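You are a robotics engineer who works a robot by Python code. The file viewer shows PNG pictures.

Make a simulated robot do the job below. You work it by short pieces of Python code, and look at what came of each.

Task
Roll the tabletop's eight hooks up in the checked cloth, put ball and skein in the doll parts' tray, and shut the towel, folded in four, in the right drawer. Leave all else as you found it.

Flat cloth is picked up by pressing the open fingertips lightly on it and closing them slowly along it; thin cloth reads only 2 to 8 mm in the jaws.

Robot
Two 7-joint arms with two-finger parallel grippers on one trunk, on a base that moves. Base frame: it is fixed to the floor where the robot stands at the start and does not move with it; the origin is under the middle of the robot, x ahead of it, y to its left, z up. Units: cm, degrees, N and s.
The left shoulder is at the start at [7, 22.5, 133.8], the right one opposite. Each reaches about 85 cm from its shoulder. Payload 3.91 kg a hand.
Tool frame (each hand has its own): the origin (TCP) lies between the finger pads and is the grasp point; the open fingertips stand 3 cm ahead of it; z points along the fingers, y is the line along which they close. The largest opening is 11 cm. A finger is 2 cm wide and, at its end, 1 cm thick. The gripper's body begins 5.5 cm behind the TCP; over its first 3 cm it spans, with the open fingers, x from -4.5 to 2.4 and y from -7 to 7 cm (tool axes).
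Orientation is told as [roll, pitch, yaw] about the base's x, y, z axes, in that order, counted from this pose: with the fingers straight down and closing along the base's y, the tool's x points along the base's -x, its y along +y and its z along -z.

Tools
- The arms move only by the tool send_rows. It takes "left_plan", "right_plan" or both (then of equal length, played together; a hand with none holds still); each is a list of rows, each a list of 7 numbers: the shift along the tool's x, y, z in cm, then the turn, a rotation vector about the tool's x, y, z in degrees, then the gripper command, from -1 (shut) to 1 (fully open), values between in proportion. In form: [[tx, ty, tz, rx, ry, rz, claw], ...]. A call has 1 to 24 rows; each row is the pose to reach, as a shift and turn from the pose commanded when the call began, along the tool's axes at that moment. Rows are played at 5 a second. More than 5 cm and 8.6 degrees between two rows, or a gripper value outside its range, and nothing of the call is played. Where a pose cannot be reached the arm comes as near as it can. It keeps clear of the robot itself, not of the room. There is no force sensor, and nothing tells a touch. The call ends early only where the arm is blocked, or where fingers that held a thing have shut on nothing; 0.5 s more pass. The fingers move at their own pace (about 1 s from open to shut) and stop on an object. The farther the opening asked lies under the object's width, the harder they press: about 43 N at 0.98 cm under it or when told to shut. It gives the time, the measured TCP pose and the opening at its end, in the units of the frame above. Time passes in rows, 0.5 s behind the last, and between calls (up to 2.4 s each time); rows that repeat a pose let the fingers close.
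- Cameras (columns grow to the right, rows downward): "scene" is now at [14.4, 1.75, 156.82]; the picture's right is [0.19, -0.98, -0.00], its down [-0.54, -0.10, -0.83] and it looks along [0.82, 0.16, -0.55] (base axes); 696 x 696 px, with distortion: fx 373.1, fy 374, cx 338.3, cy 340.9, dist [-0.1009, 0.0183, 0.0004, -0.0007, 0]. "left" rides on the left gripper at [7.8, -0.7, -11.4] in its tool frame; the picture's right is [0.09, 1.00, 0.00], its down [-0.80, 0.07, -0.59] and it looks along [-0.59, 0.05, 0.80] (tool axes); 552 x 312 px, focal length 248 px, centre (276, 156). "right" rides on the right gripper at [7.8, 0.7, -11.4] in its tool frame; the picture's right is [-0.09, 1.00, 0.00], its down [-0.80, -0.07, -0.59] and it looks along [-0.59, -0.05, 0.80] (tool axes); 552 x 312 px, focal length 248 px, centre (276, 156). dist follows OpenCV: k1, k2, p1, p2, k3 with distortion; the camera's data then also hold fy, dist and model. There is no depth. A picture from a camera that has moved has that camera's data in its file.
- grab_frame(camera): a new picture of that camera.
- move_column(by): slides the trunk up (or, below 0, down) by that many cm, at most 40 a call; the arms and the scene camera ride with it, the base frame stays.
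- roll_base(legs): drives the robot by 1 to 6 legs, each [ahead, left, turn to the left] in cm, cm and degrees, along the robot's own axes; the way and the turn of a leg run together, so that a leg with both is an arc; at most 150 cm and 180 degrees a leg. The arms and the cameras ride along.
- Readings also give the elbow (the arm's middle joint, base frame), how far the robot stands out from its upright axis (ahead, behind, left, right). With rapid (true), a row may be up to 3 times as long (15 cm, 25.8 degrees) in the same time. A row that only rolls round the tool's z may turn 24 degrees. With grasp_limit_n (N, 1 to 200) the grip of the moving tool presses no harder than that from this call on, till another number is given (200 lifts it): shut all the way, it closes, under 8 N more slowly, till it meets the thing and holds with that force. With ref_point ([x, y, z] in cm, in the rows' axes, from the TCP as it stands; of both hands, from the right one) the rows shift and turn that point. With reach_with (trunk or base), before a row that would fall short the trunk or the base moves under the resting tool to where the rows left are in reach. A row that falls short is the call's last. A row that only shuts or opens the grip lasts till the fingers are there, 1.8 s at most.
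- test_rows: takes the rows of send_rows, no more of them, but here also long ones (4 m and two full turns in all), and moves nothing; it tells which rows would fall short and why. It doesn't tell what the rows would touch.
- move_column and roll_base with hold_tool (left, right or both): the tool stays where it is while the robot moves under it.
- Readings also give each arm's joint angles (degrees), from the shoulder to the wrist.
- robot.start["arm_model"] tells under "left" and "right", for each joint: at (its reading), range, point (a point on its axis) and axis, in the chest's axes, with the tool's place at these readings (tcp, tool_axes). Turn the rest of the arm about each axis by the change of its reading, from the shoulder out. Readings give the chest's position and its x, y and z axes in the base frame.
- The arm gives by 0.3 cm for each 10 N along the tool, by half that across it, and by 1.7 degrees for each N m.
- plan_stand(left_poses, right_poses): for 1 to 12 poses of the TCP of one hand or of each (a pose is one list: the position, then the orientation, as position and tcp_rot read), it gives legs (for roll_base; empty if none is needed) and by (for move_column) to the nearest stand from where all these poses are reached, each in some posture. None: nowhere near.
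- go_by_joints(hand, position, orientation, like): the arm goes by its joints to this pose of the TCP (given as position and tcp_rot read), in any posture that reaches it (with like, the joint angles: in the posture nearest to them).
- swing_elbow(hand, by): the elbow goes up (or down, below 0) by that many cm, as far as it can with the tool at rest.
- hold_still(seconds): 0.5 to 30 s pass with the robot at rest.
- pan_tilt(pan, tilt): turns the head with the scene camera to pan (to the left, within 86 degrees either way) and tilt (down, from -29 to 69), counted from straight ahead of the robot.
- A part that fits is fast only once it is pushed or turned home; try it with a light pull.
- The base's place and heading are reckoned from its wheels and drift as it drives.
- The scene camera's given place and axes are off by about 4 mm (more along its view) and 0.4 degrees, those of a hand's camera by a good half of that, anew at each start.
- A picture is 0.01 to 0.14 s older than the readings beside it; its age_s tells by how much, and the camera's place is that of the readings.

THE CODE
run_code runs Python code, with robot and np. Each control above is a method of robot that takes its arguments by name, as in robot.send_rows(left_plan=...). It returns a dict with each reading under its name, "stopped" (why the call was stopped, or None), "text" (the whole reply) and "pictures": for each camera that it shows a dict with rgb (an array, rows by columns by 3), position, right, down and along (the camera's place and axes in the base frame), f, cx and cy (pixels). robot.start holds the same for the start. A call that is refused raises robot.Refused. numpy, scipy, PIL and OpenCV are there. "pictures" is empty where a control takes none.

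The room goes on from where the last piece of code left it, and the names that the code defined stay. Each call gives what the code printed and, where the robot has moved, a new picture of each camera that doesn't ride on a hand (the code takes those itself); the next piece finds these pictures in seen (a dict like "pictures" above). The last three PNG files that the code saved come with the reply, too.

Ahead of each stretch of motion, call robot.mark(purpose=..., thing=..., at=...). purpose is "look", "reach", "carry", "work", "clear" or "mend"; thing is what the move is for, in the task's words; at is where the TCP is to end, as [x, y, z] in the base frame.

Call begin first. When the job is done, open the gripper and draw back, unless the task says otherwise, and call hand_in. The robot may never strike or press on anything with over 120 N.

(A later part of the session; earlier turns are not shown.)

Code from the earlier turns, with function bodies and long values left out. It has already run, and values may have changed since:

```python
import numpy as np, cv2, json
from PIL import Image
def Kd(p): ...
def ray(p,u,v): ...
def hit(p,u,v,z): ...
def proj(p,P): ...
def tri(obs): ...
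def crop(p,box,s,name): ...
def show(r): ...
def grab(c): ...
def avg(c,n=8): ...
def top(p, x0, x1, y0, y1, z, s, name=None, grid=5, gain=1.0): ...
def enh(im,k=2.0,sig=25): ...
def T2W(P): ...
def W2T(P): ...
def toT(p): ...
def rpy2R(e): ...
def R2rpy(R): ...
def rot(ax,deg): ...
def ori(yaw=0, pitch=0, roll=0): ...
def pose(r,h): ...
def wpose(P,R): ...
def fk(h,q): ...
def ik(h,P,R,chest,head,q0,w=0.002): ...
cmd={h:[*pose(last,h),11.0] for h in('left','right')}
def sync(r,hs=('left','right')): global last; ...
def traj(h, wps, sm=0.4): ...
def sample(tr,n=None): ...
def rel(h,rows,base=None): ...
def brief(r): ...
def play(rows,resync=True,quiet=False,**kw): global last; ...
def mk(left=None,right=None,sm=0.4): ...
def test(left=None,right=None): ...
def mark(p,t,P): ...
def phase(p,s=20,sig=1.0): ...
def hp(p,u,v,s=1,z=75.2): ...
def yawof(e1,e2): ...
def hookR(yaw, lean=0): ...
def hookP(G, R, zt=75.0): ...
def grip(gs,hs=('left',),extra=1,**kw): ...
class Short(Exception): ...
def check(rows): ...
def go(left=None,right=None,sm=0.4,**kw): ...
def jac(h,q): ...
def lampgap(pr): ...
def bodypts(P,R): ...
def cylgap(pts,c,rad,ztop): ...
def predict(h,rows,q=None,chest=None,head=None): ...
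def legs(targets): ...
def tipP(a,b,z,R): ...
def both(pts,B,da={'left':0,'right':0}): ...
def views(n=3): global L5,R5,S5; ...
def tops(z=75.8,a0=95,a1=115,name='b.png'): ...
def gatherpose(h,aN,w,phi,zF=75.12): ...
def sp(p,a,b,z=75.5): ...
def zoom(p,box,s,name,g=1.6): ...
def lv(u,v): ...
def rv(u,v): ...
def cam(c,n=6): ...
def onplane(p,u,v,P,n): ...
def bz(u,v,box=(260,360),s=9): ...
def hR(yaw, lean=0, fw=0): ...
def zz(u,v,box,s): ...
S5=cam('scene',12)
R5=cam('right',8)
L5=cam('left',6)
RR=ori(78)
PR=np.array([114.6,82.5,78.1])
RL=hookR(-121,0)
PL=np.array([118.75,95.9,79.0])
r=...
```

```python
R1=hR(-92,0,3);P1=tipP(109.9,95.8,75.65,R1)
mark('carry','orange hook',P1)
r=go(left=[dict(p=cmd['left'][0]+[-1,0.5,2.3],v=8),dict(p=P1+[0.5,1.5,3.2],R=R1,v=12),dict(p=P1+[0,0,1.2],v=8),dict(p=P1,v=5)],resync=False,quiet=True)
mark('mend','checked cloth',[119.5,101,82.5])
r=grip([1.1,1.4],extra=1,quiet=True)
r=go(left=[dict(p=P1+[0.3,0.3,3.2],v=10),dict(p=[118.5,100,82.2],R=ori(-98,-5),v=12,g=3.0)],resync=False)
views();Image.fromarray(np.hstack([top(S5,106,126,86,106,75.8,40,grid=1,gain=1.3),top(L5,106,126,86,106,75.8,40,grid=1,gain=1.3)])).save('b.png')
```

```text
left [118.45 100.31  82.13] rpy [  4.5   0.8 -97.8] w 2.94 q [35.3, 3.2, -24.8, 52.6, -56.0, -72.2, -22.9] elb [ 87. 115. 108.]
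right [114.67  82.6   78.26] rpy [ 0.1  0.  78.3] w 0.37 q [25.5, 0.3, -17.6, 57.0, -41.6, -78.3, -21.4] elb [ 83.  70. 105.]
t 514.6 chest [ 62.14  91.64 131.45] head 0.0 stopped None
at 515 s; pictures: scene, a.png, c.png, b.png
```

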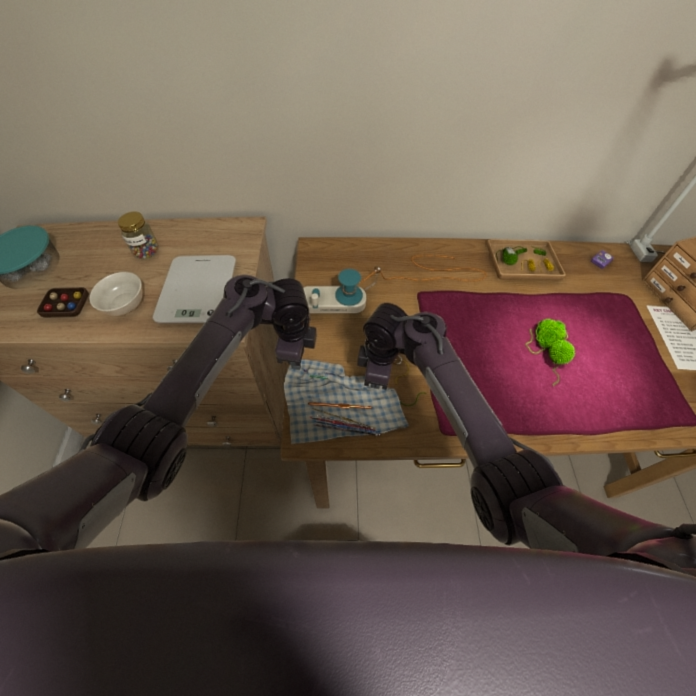

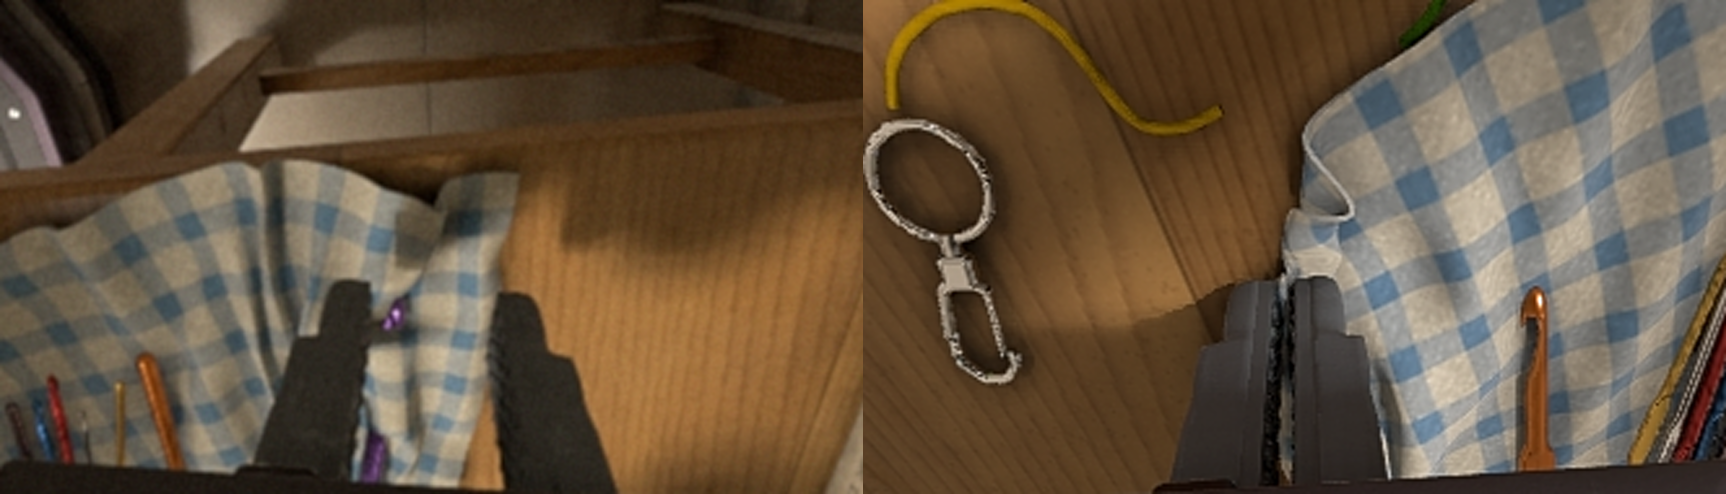

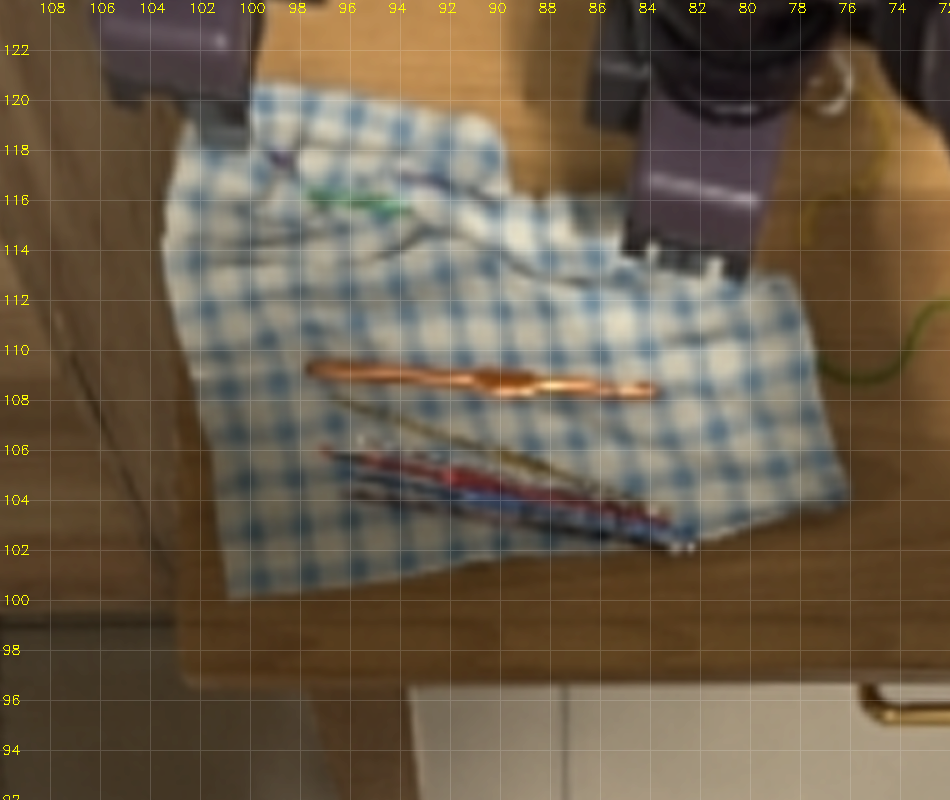

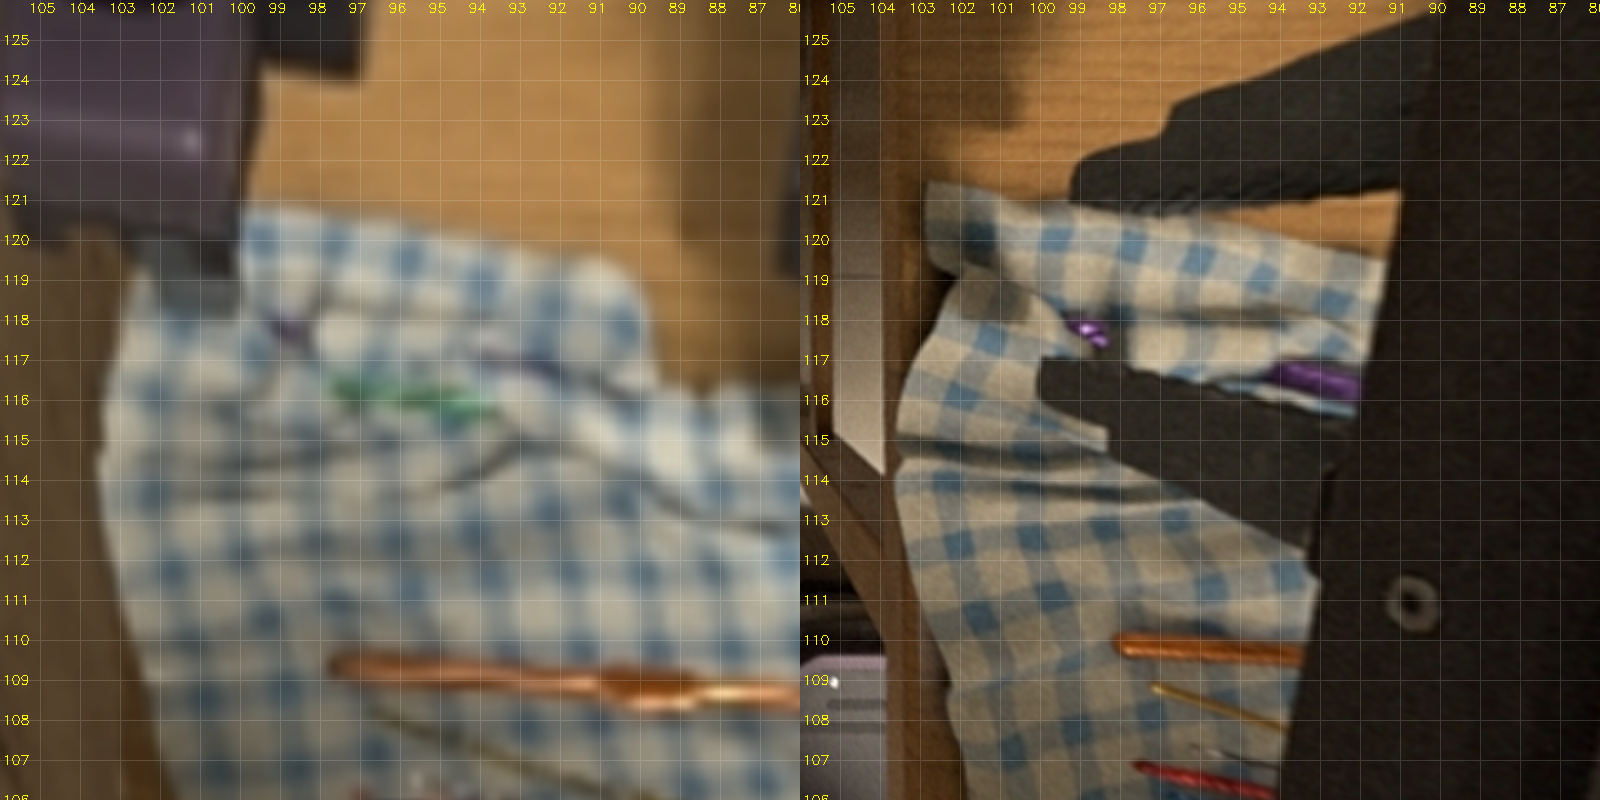

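```python
RL=ori(-99,0);PL=np.array([118.2,101.6,78.1]);mark('mend','checked cloth',PL)
r=go(left=[dict(p=PL+[0,0,2.5],R=RL,v=6,g=4.0),dict(p=PL,v=4)],resync=False,quiet=True)
r=grip([3.2,2.4,1.6,0.8,0],extra=3,grasp_limit_n=40)
PR0=cmd['right'][0].copy()
u=np.array([0.15,0.99,0])
def dev(r): return [(pose(r,h)[0]-cmd[h][0]).round(2) for h in('left','right')]
mark('mend','checked cloth',PL+2.5*u+[0,0,1])
for s in(1.2,1.8,2.4,3.0):
    r=go(left=[dict(p=PL+s*u+[0,0,1],v=2)],right=[dict(p=PR0-s*u+[0.6,0,1],v=2)],resync=False,quiet=True)
    d=dev(r);print(s,d,r['left_width'],r['right_width'])
    if d[1][1]>0.55: break
views();zoom(cam('scene',12),(255,345,415,452),9,'b.png',1.5)
```

```text
left [118.12 101.85  78.17] rpy [ -0.    0.1 -98.7] w 0.28 q [38.9, 2.6, -26.7, 39.9, -51.2, -66.5, -30.0] elb [ 89. 115. 109.]
right [114.67  82.6   78.27] rpy [ 0.1  0.  78.3] w 0.37 q [25.5, 0.3, -17.6, 57.0, -41.5, -78.2, -21.4] elb [ 83.  70. 105.]
t 519.7 chest [ 62.11  91.62 131.45] head 0.0 stopped None
1.2 [array([-0.11, -0.01, -0.04]), array([0.01, 0.3 , 0.05])] 0.28 0.37
1.8 [array([-0.15, -0.23, -0.01]), array([-0.02,  0.51,  0.09])] 0.28 0.37
2.4 [array([-0.11, -0.47, -0.01]), array([0.1 , 0.77, 0.1 ])] 0.28 0.34
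at 524 s; pictures: scene, a.png, c.png, b.png
```

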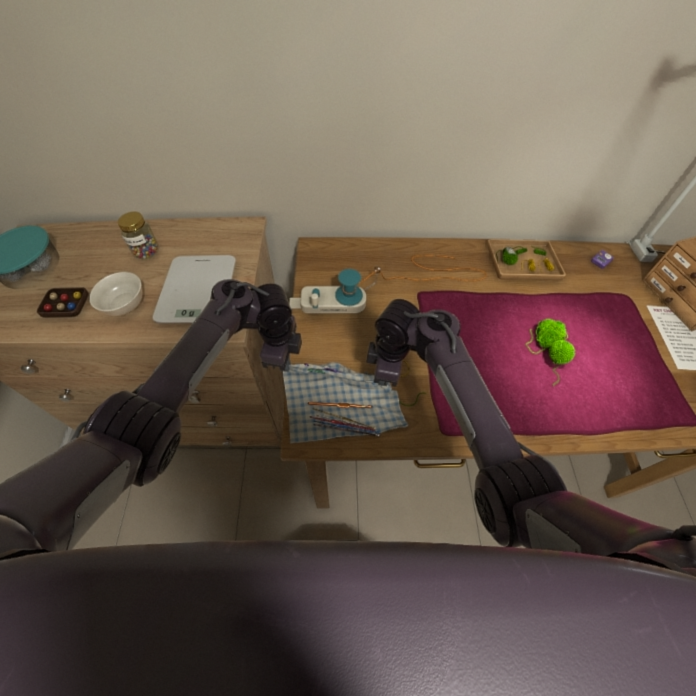

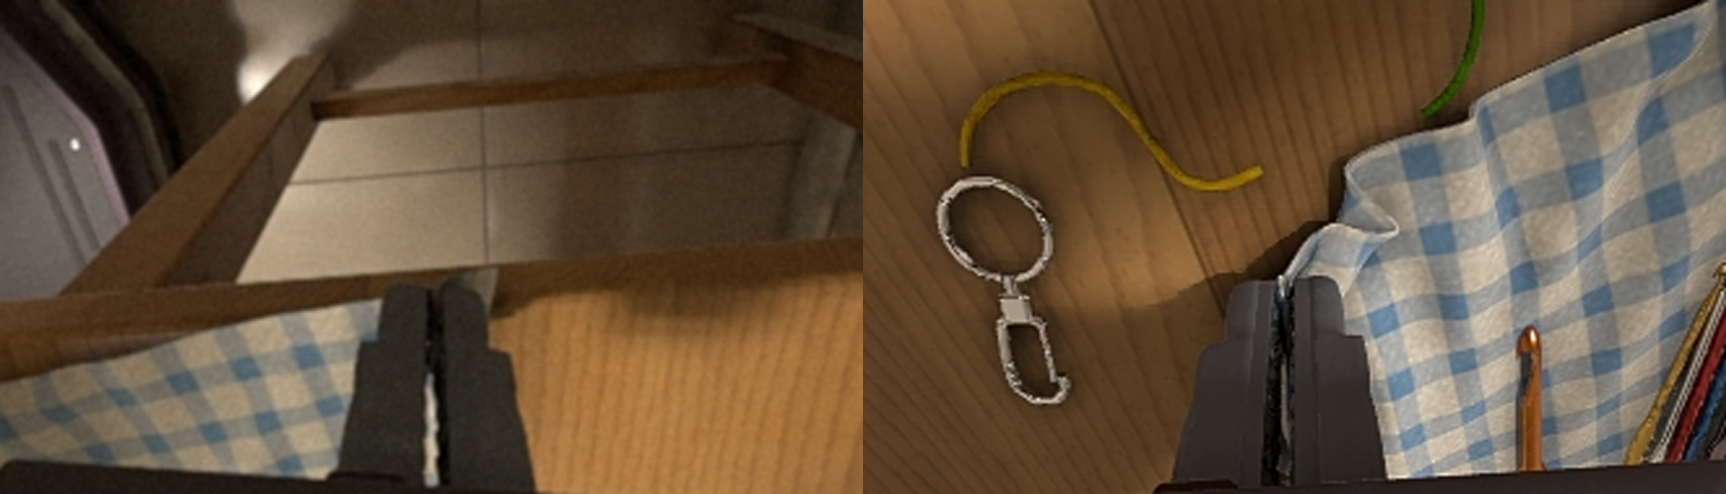

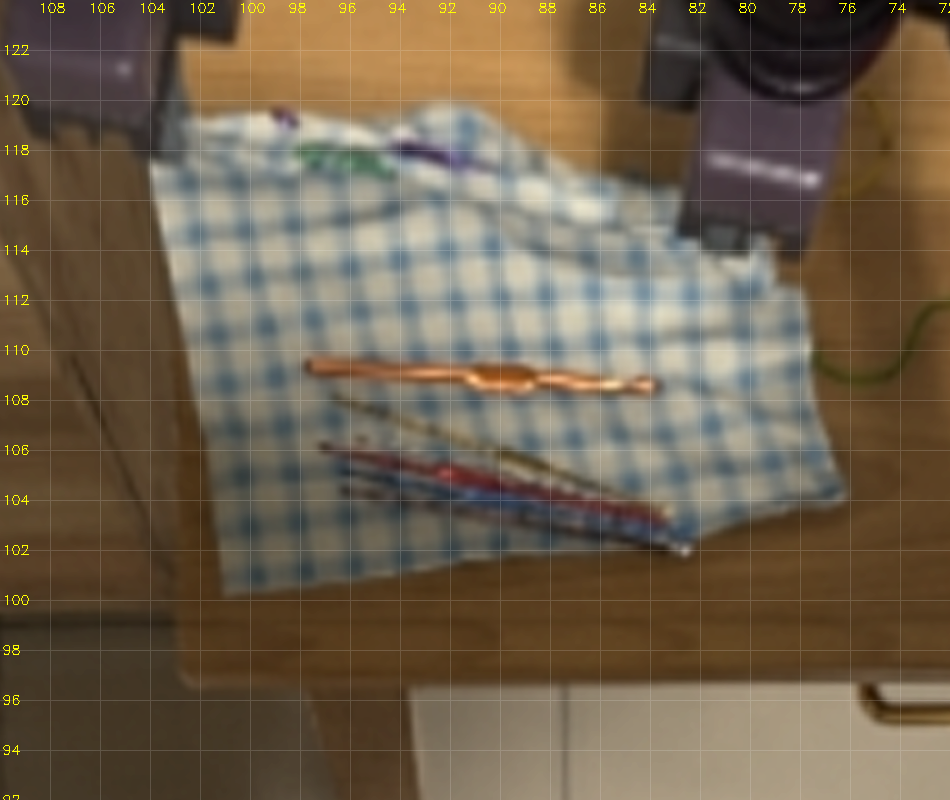

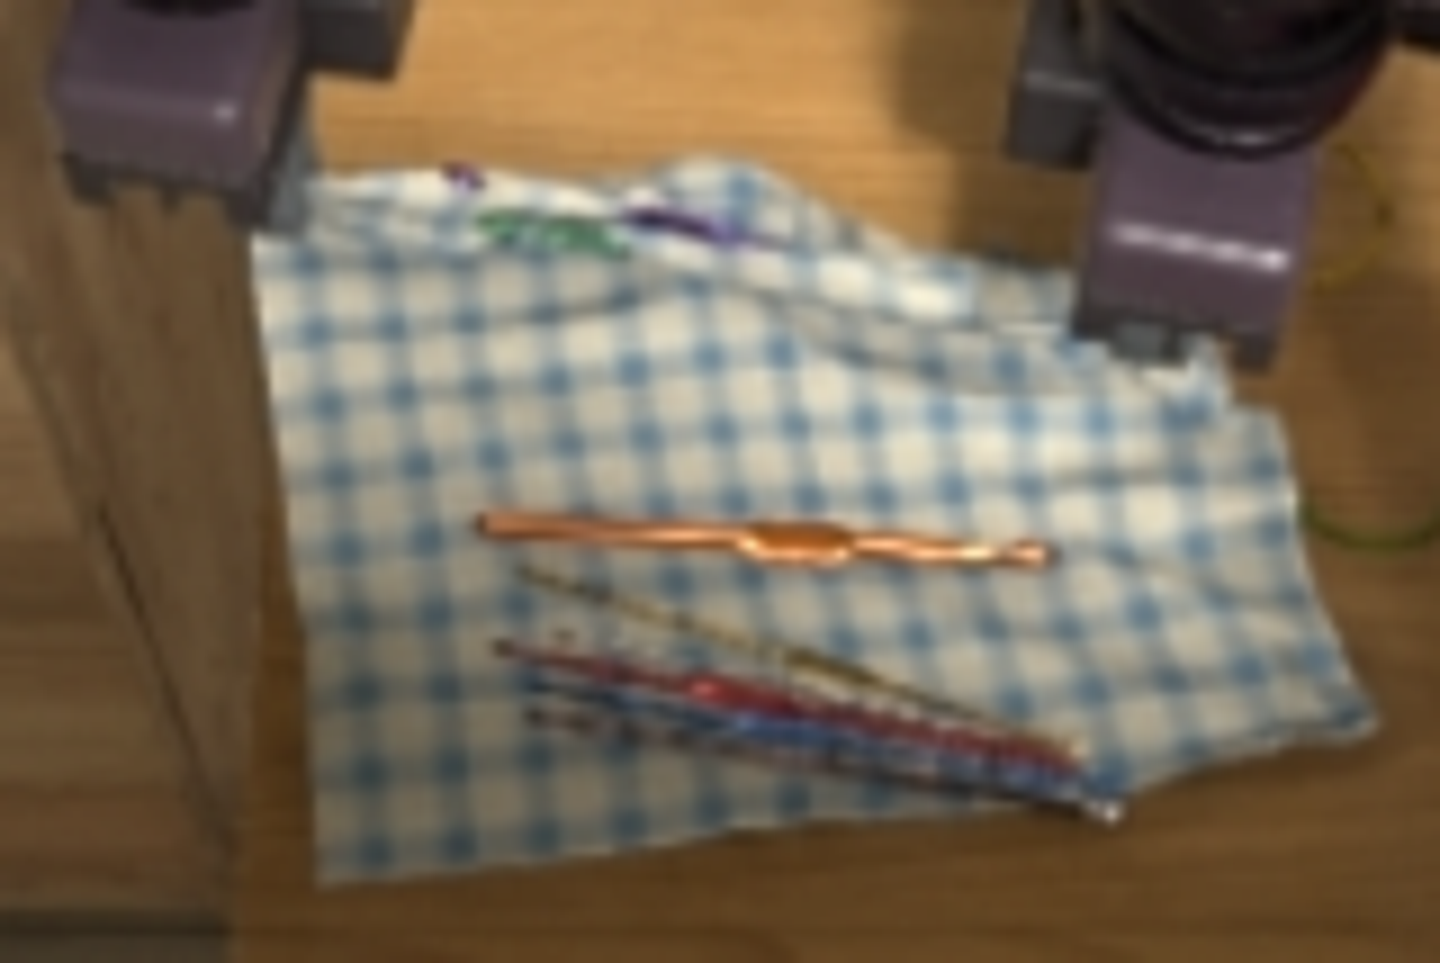

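```python
mark('mend','checked cloth',[121,102.3,78.6])
r=go(left=[dict(p=[118.6,102.6,79.0],v=3),dict(p=[121.5,102.2,78.5],v=3)],right=[dict(p=[115.2,81.5,79.0],v=3),dict(p=[118.4,82.2,78.6],v=3)],resync=False,quiet=True)
mark('reach','green hook',[119,95.5,82.3])
r=grip([1.2,2.2],extra=2,quiet=True)
r=go(left=[dict(p=cmd['left'][0]+[0,0,3.5],v=7),dict(p=[119,95.5,82.5],R=ori(-100,-5),v=9,g=5.0)],resync=False)
views();Image.fromarray(np.hstack([top(S5,108,128,82,104,75.8,36,grid=1,gain=1.3),top(L5,108,128,82,104,75.8,36,grid=1,gain=1.3)])).save('b.png')
```

```text
left [118.92  95.82  82.37] rpy [  4.7   1.  -99.8] w 4.96 q [38.9, -0.9, -29.5, 47.4, -52.5, -70.9, -23.4] elb [ 89. 113. 109.]
right [118.44  82.28  78.6 ] rpy [ 0.1  0.  78.2] w 0.34 q [33.8, -0.8, -18.3, 45.4, -38.2, -74.7, -25.1] elb [ 87.  70. 108.]
t 531.3 chest [ 62.23  91.59 131.45] head 0.0 stopped None
at 531 s; pictures: scene, a.png, c.png, b.png
```

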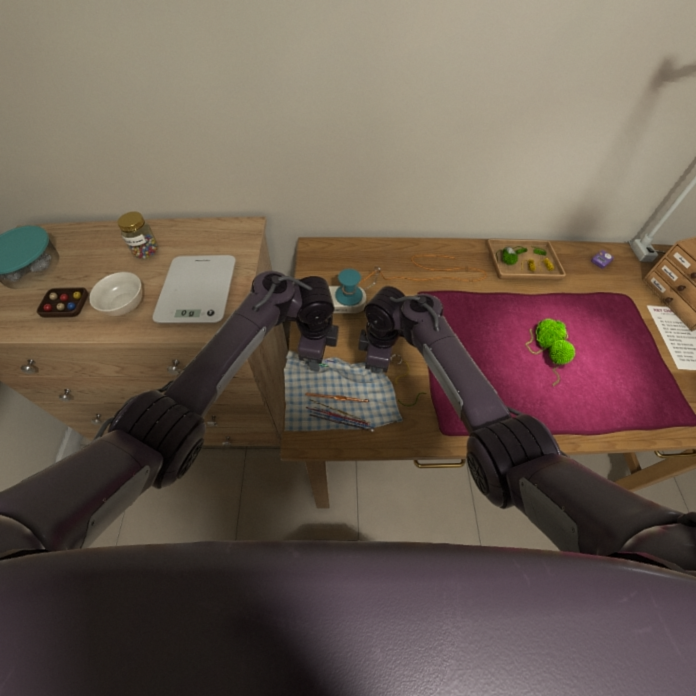

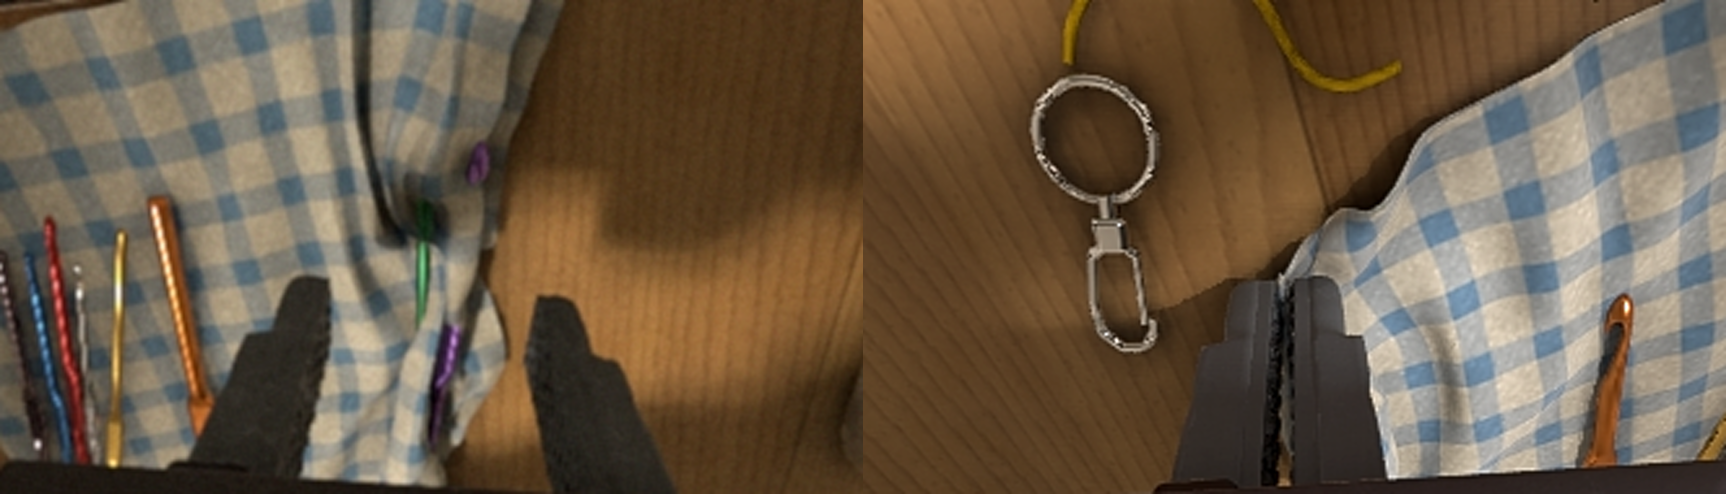

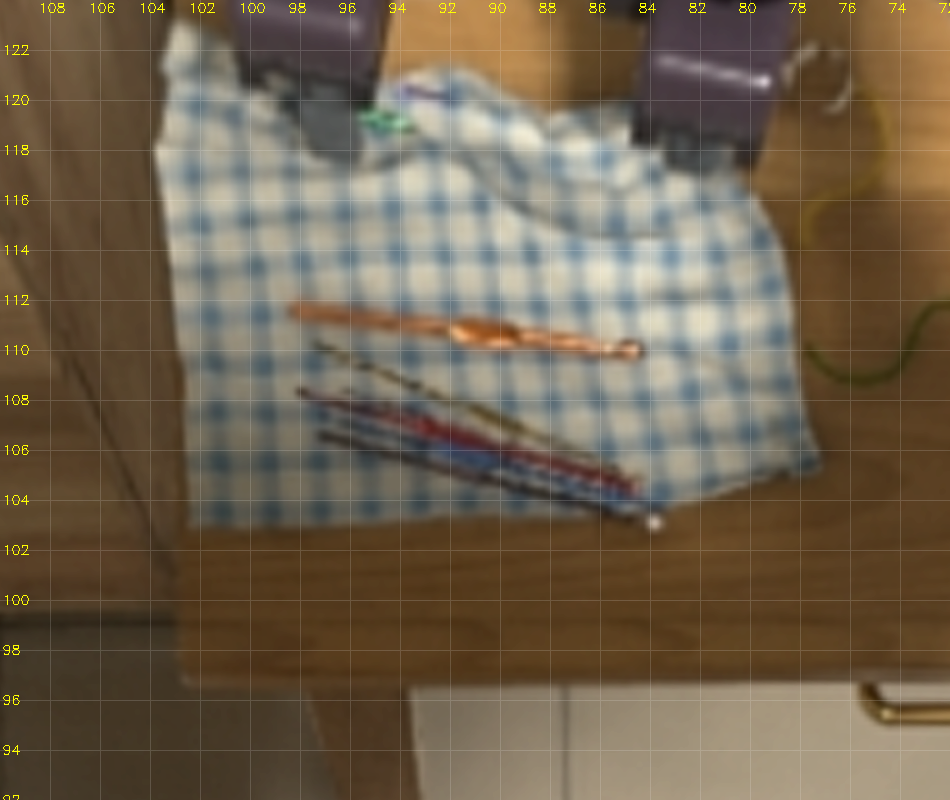

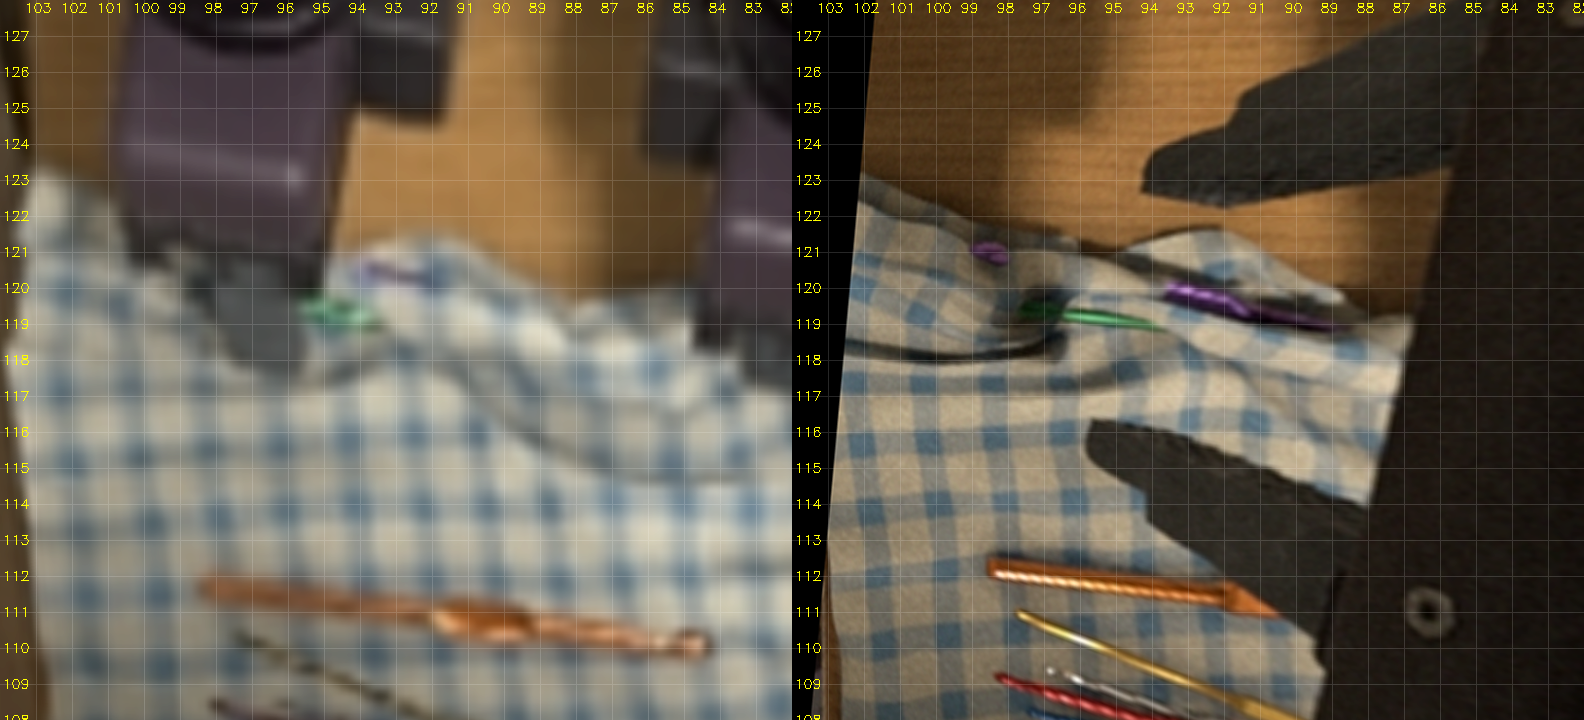

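```python
mark('mend','checked cloth',[118.5,82.5,82.5])
r=grip([1.2,2.2],hs=('right',),extra=2,quiet=True)
r=go(right=[dict(p=cmd['right'][0]+[0,0,3.5],v=7),dict(p=[118.3,82.5,82.6],R=ori(82,-5),v=6,g=4.5)],left=[dict(p=[121.3,101.3,82.4],R=ori(-100,-10),v=9,g=3.5)],resync=False)
views();Image.fromarray(np.hstack([top(L5,110,128,90,108,75.8,42,grid=1,gain=1.3),top(R5,110,128,74,92,75.8,42,grid=1,gain=1.3)])).save('b.png');zoom(S5,(255,335,415,442),8,'c.png',1.5)
```

```text
left [121.3  101.61  82.39] rpy [  9.4   1.9 -99.7] w 3.47 q [38.2, 6.7, -30.9, 51.7, -51.4, -65.2, -25.9] elb [ 88. 117. 109.]
right [118.24  82.67  82.69] rpy [-5.1 -0.9 82.4] w 4.46 q [28.6, 0.7, -17.2, 60.3, -44.4, -79.3, -22.8] elb [ 85.  69. 106.]
t 535.4 chest [ 62.22  91.62 131.45] head 0.0 stopped None
at 535 s; pictures: scene, a.png, b.png, c.png
```

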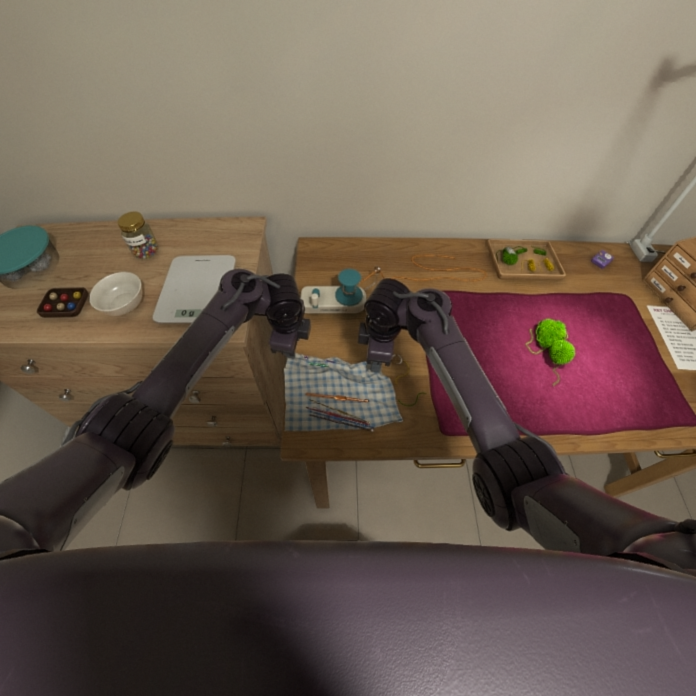

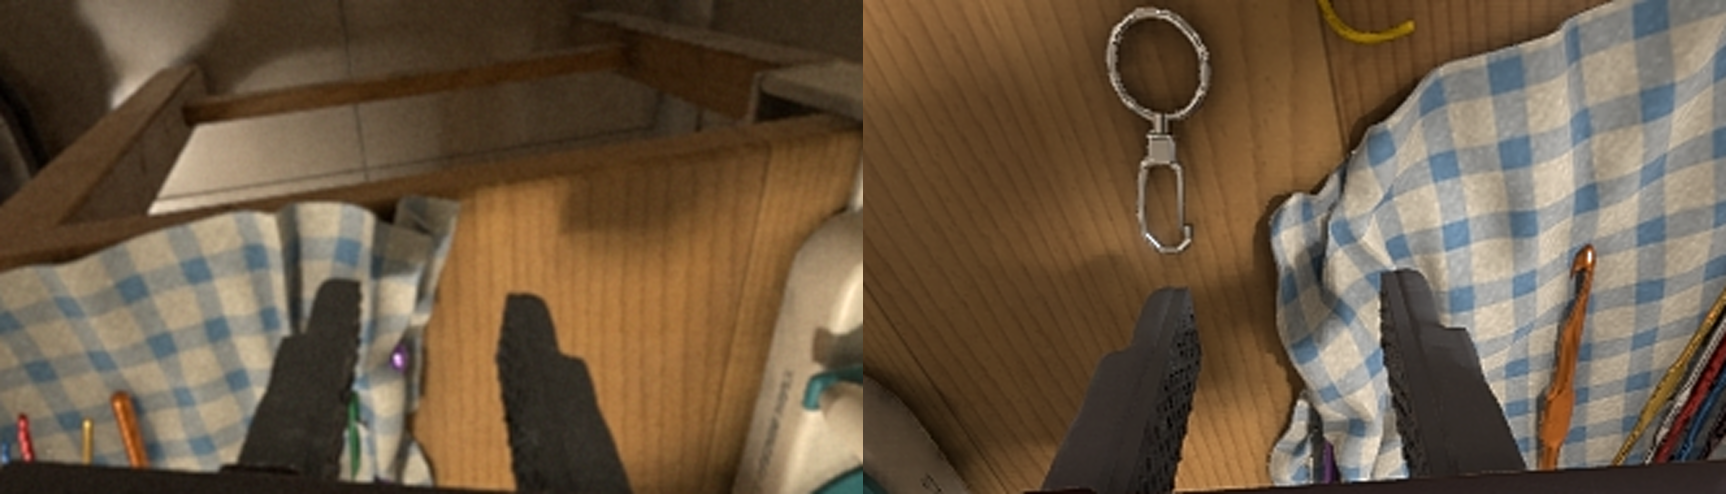

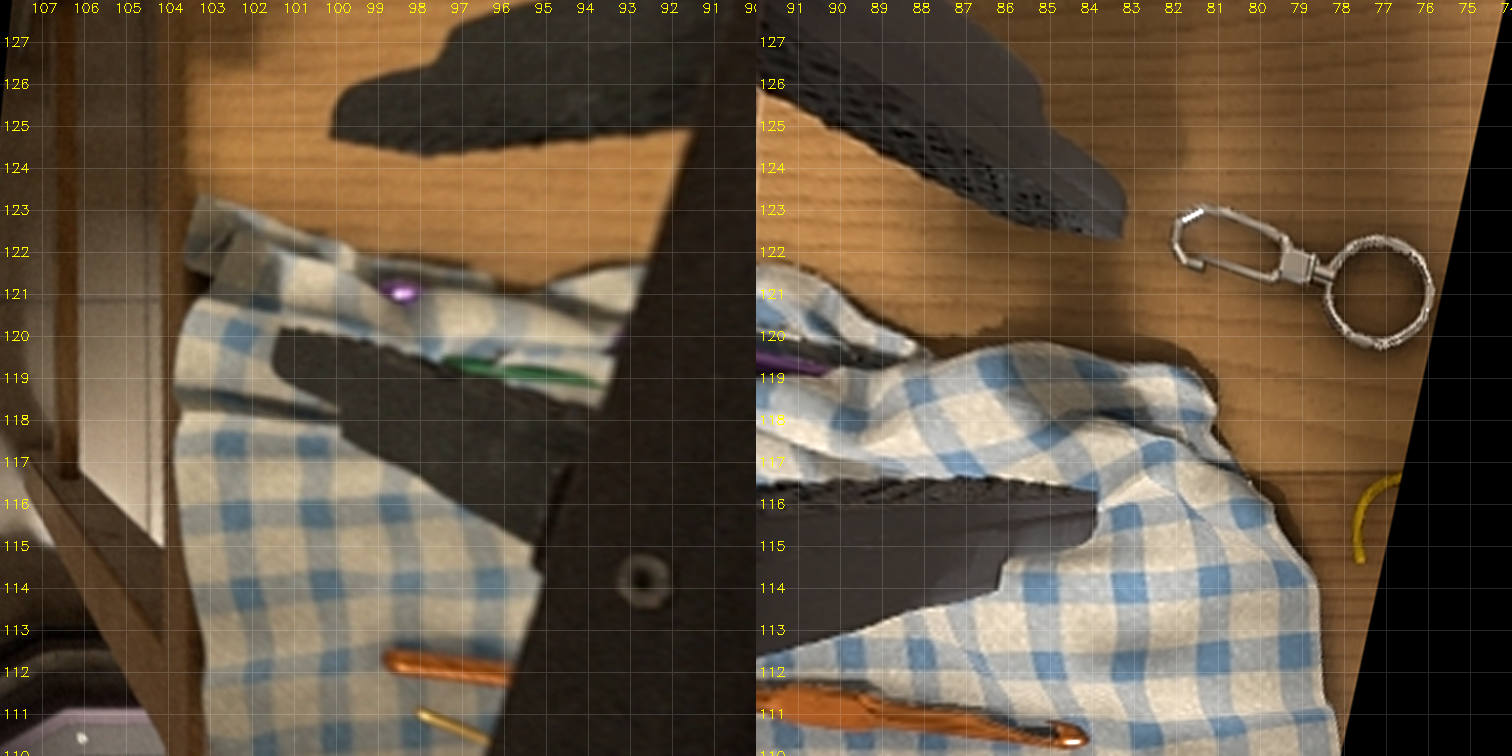

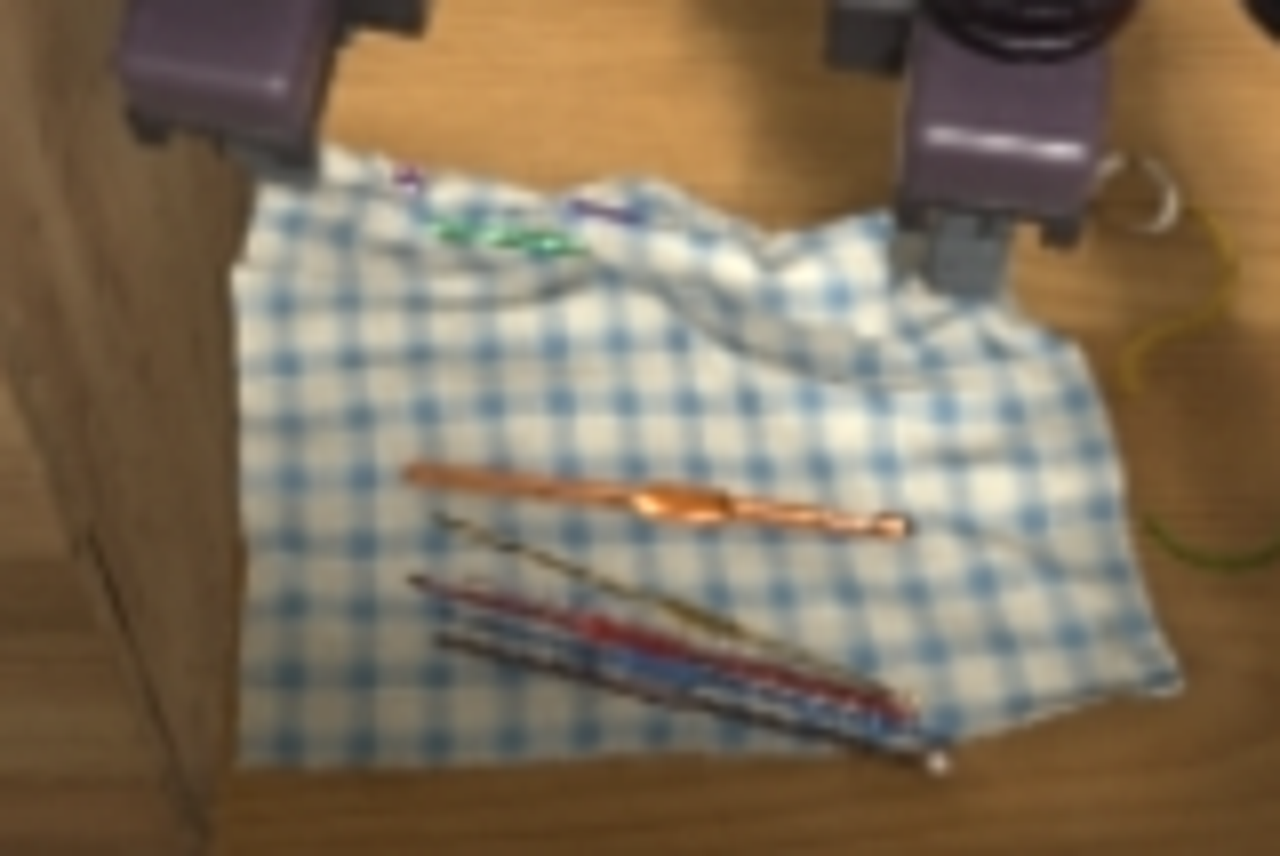

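```python
RL=ori(-104,-8);PL=tipP(122.3,101.9,75.25,RL);RR=ori(80,0);PR=np.array([118.55,82.9,78.1])
mark('mend','checked cloth',PL)
r=go(left=[dict(p=PL+[0,0,2.2],R=RL,v=6,g=2.6),dict(p=PL,v=4)],right=[dict(p=PR+[0,0,2.2],R=RR,v=6,g=2.6),dict(p=PR,v=4)],resync=False,quiet=True)
r=grip([2.0,1.4,0.7,0],hs=('left','right'),extra=3,grasp_limit_n=30)
if min(r['left_width'],r['right_width'])>0.05:
    RL=ori(-98,-25);RR=ori(85,-25)
    mark('mend','checked cloth',tipP(122,102,82.5,RL))
    r=go(left=[dict(p=tipP(123,102.2,79,ori(-100,-15)),R=ori(-100,-15),v=6),dict(p=tipP(122,102.2,83,RL),R=RL,v=6)],right=[dict(p=tipP(118.8,82.5,78.5,ori(82,-12)),R=ori(82,-12),v=6),dict(p=tipP(117.5,82.3,81,RR),R=RR,v=5)],resync=False)
views();zoom(S5,(255,325,415,442),8,'b.png',1.5)
```

```text
left [121.89 102.14  78.33] rpy [   7.6    2.  -103.8] w 0.25 q [42.5, 4.6, -36.0, 38.0, -44.5, -56.9, -35.5] elb [ 90. 115. 110.]
right [118.51  83.02  78.22] rpy [-0.1  0.  80.1] w 0.37 q [35.0, -1.3, -20.2, 43.1, -37.7, -73.1, -26.2] elb [ 87.  70. 108.]
t 545.5 chest [ 62.18  91.61 131.45] head 0.0 stopped None
left [120.7  102.45  85.67] rpy [ 24.2   3.6 -97.4] w 0.22 q [29.3, 17.8, -38.3, 75.9, -39.2, -63.1, -23.6] elb [ 84. 122. 107.]
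right [116.21  82.46  83.81] rpy [-24.8  -2.4  85.4] w 0.34 q [19.8, 18.3, -38.5, 84.4, -27.7, -66.0, -18.3] elb [ 80.  61. 105.]
t 547.8 chest [ 62.15  91.62 131.41] head 0.0 stopped None
at 548 s; pictures: scene, a.png, c.png, b.png
```

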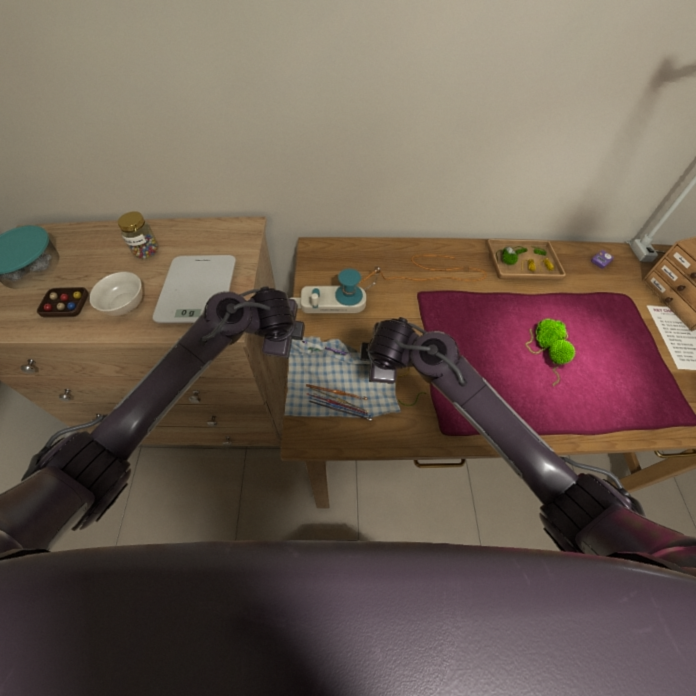

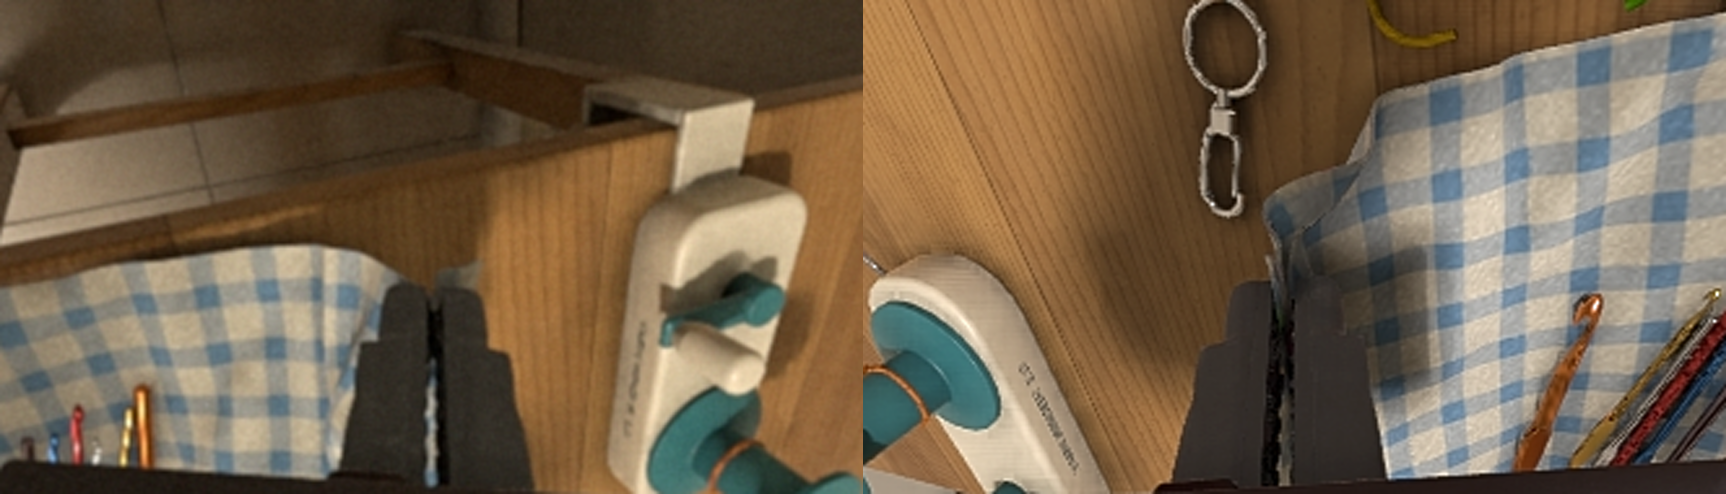

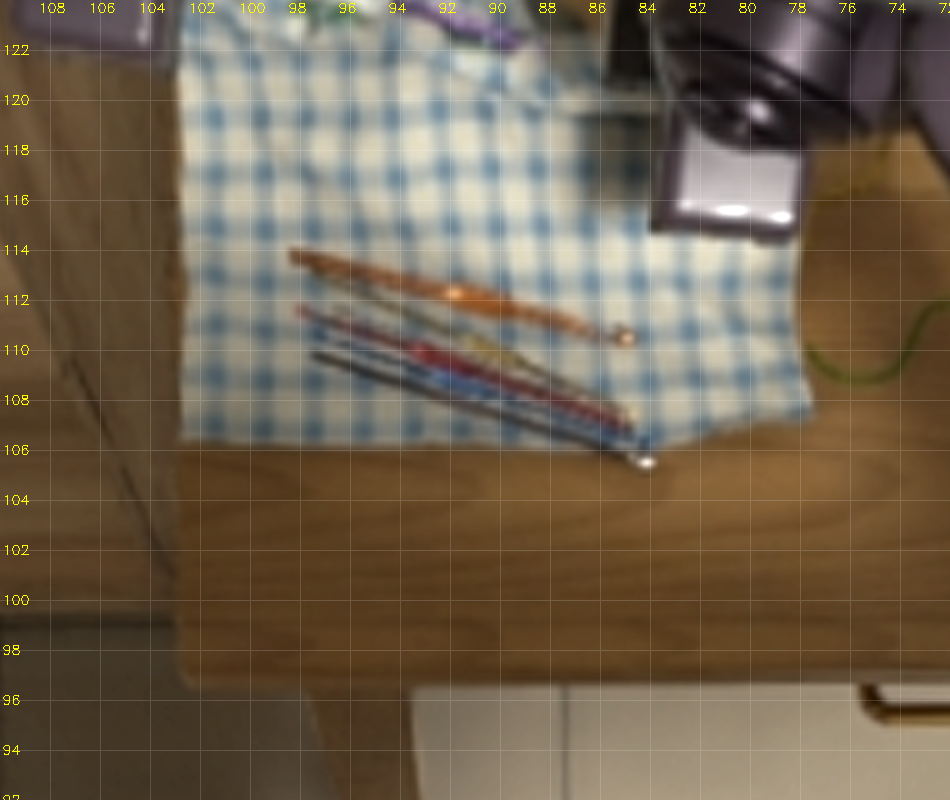

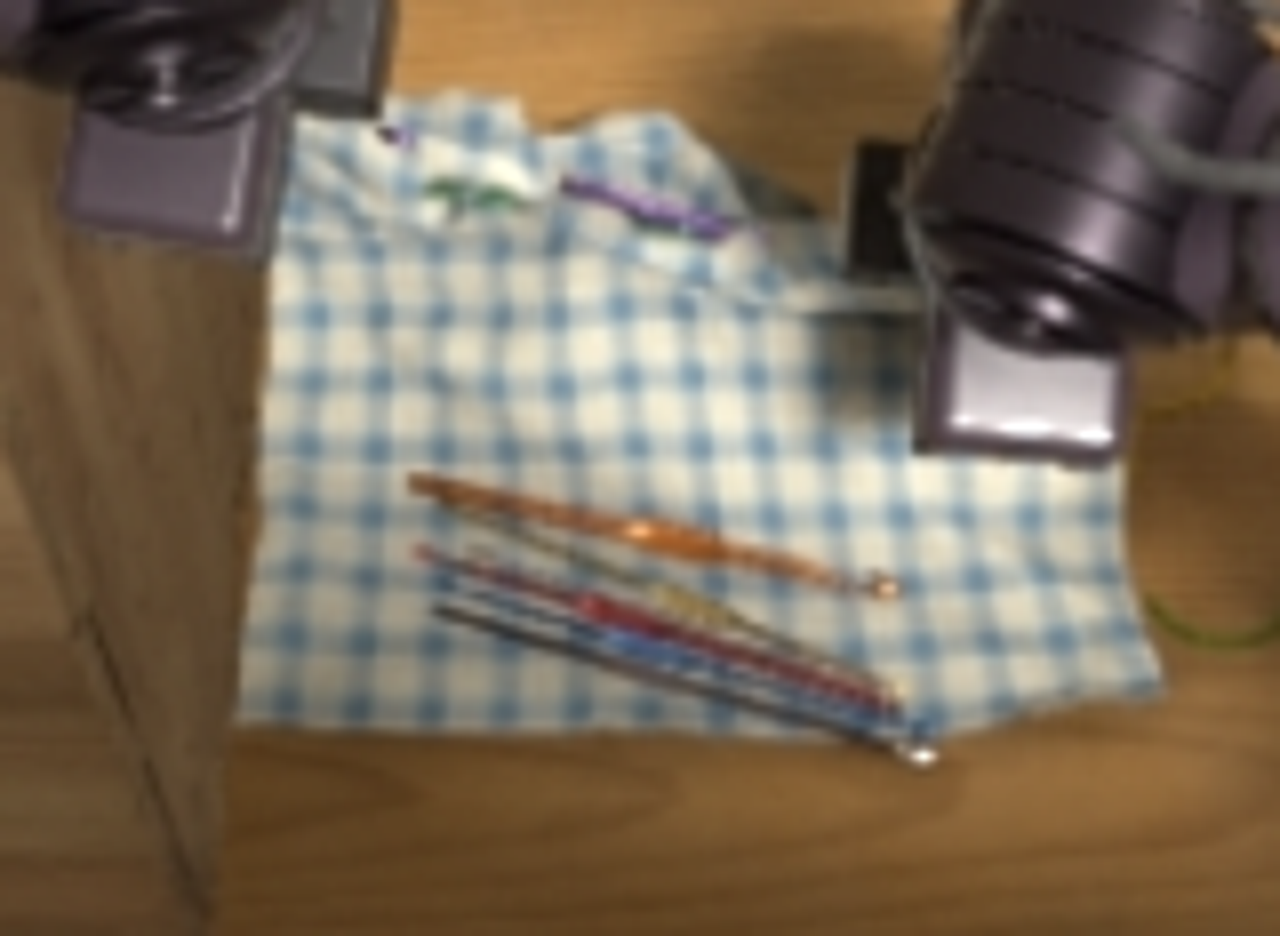

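```python
RL=ori(-92,-40);RR=ori(88,-40)
PL=tipP(114.3,102.0,76.5,RL);PR=tipP(112.6,82.0,76.5,RR)
mark('mend','checked cloth',PL)
r=go(left=[dict(p=tipP(117.5,102.2,81.3,RL),R=RL,v=6),dict(p=tipP(115,102.1,78.5,RL),v=6),dict(p=PL,v=5)],right=[dict(p=tipP(114.8,82.2,80,RR),R=RR,v=5),dict(p=tipP(113,82.1,78,RR),v=5),dict(p=PR,v=5)],resync=False)
views();zoom(S5,(255,325,415,442),8,'b.png',1.5)
```

```text
left [112.28 102.33  78.84] rpy [ 39.5   1.6 -91.6] w 0.22 q [24.3, 32.7, -71.6, 87.7, 8.3, -52.1, -24.3] elb [ 80. 129. 108.]
right [110.62  82.1   78.91] rpy [-39.7  -1.6  88.8] w 0.34 q [22.9, 32.6, -73.1, 89.8, 12.3, -53.1, -22.2] elb [ 79.  55. 107.]
t 551.0 chest [ 62.05  91.61 131.41] head 0.0 stopped None
at 551 s; pictures: scene, a.png, c.png, b.png
```

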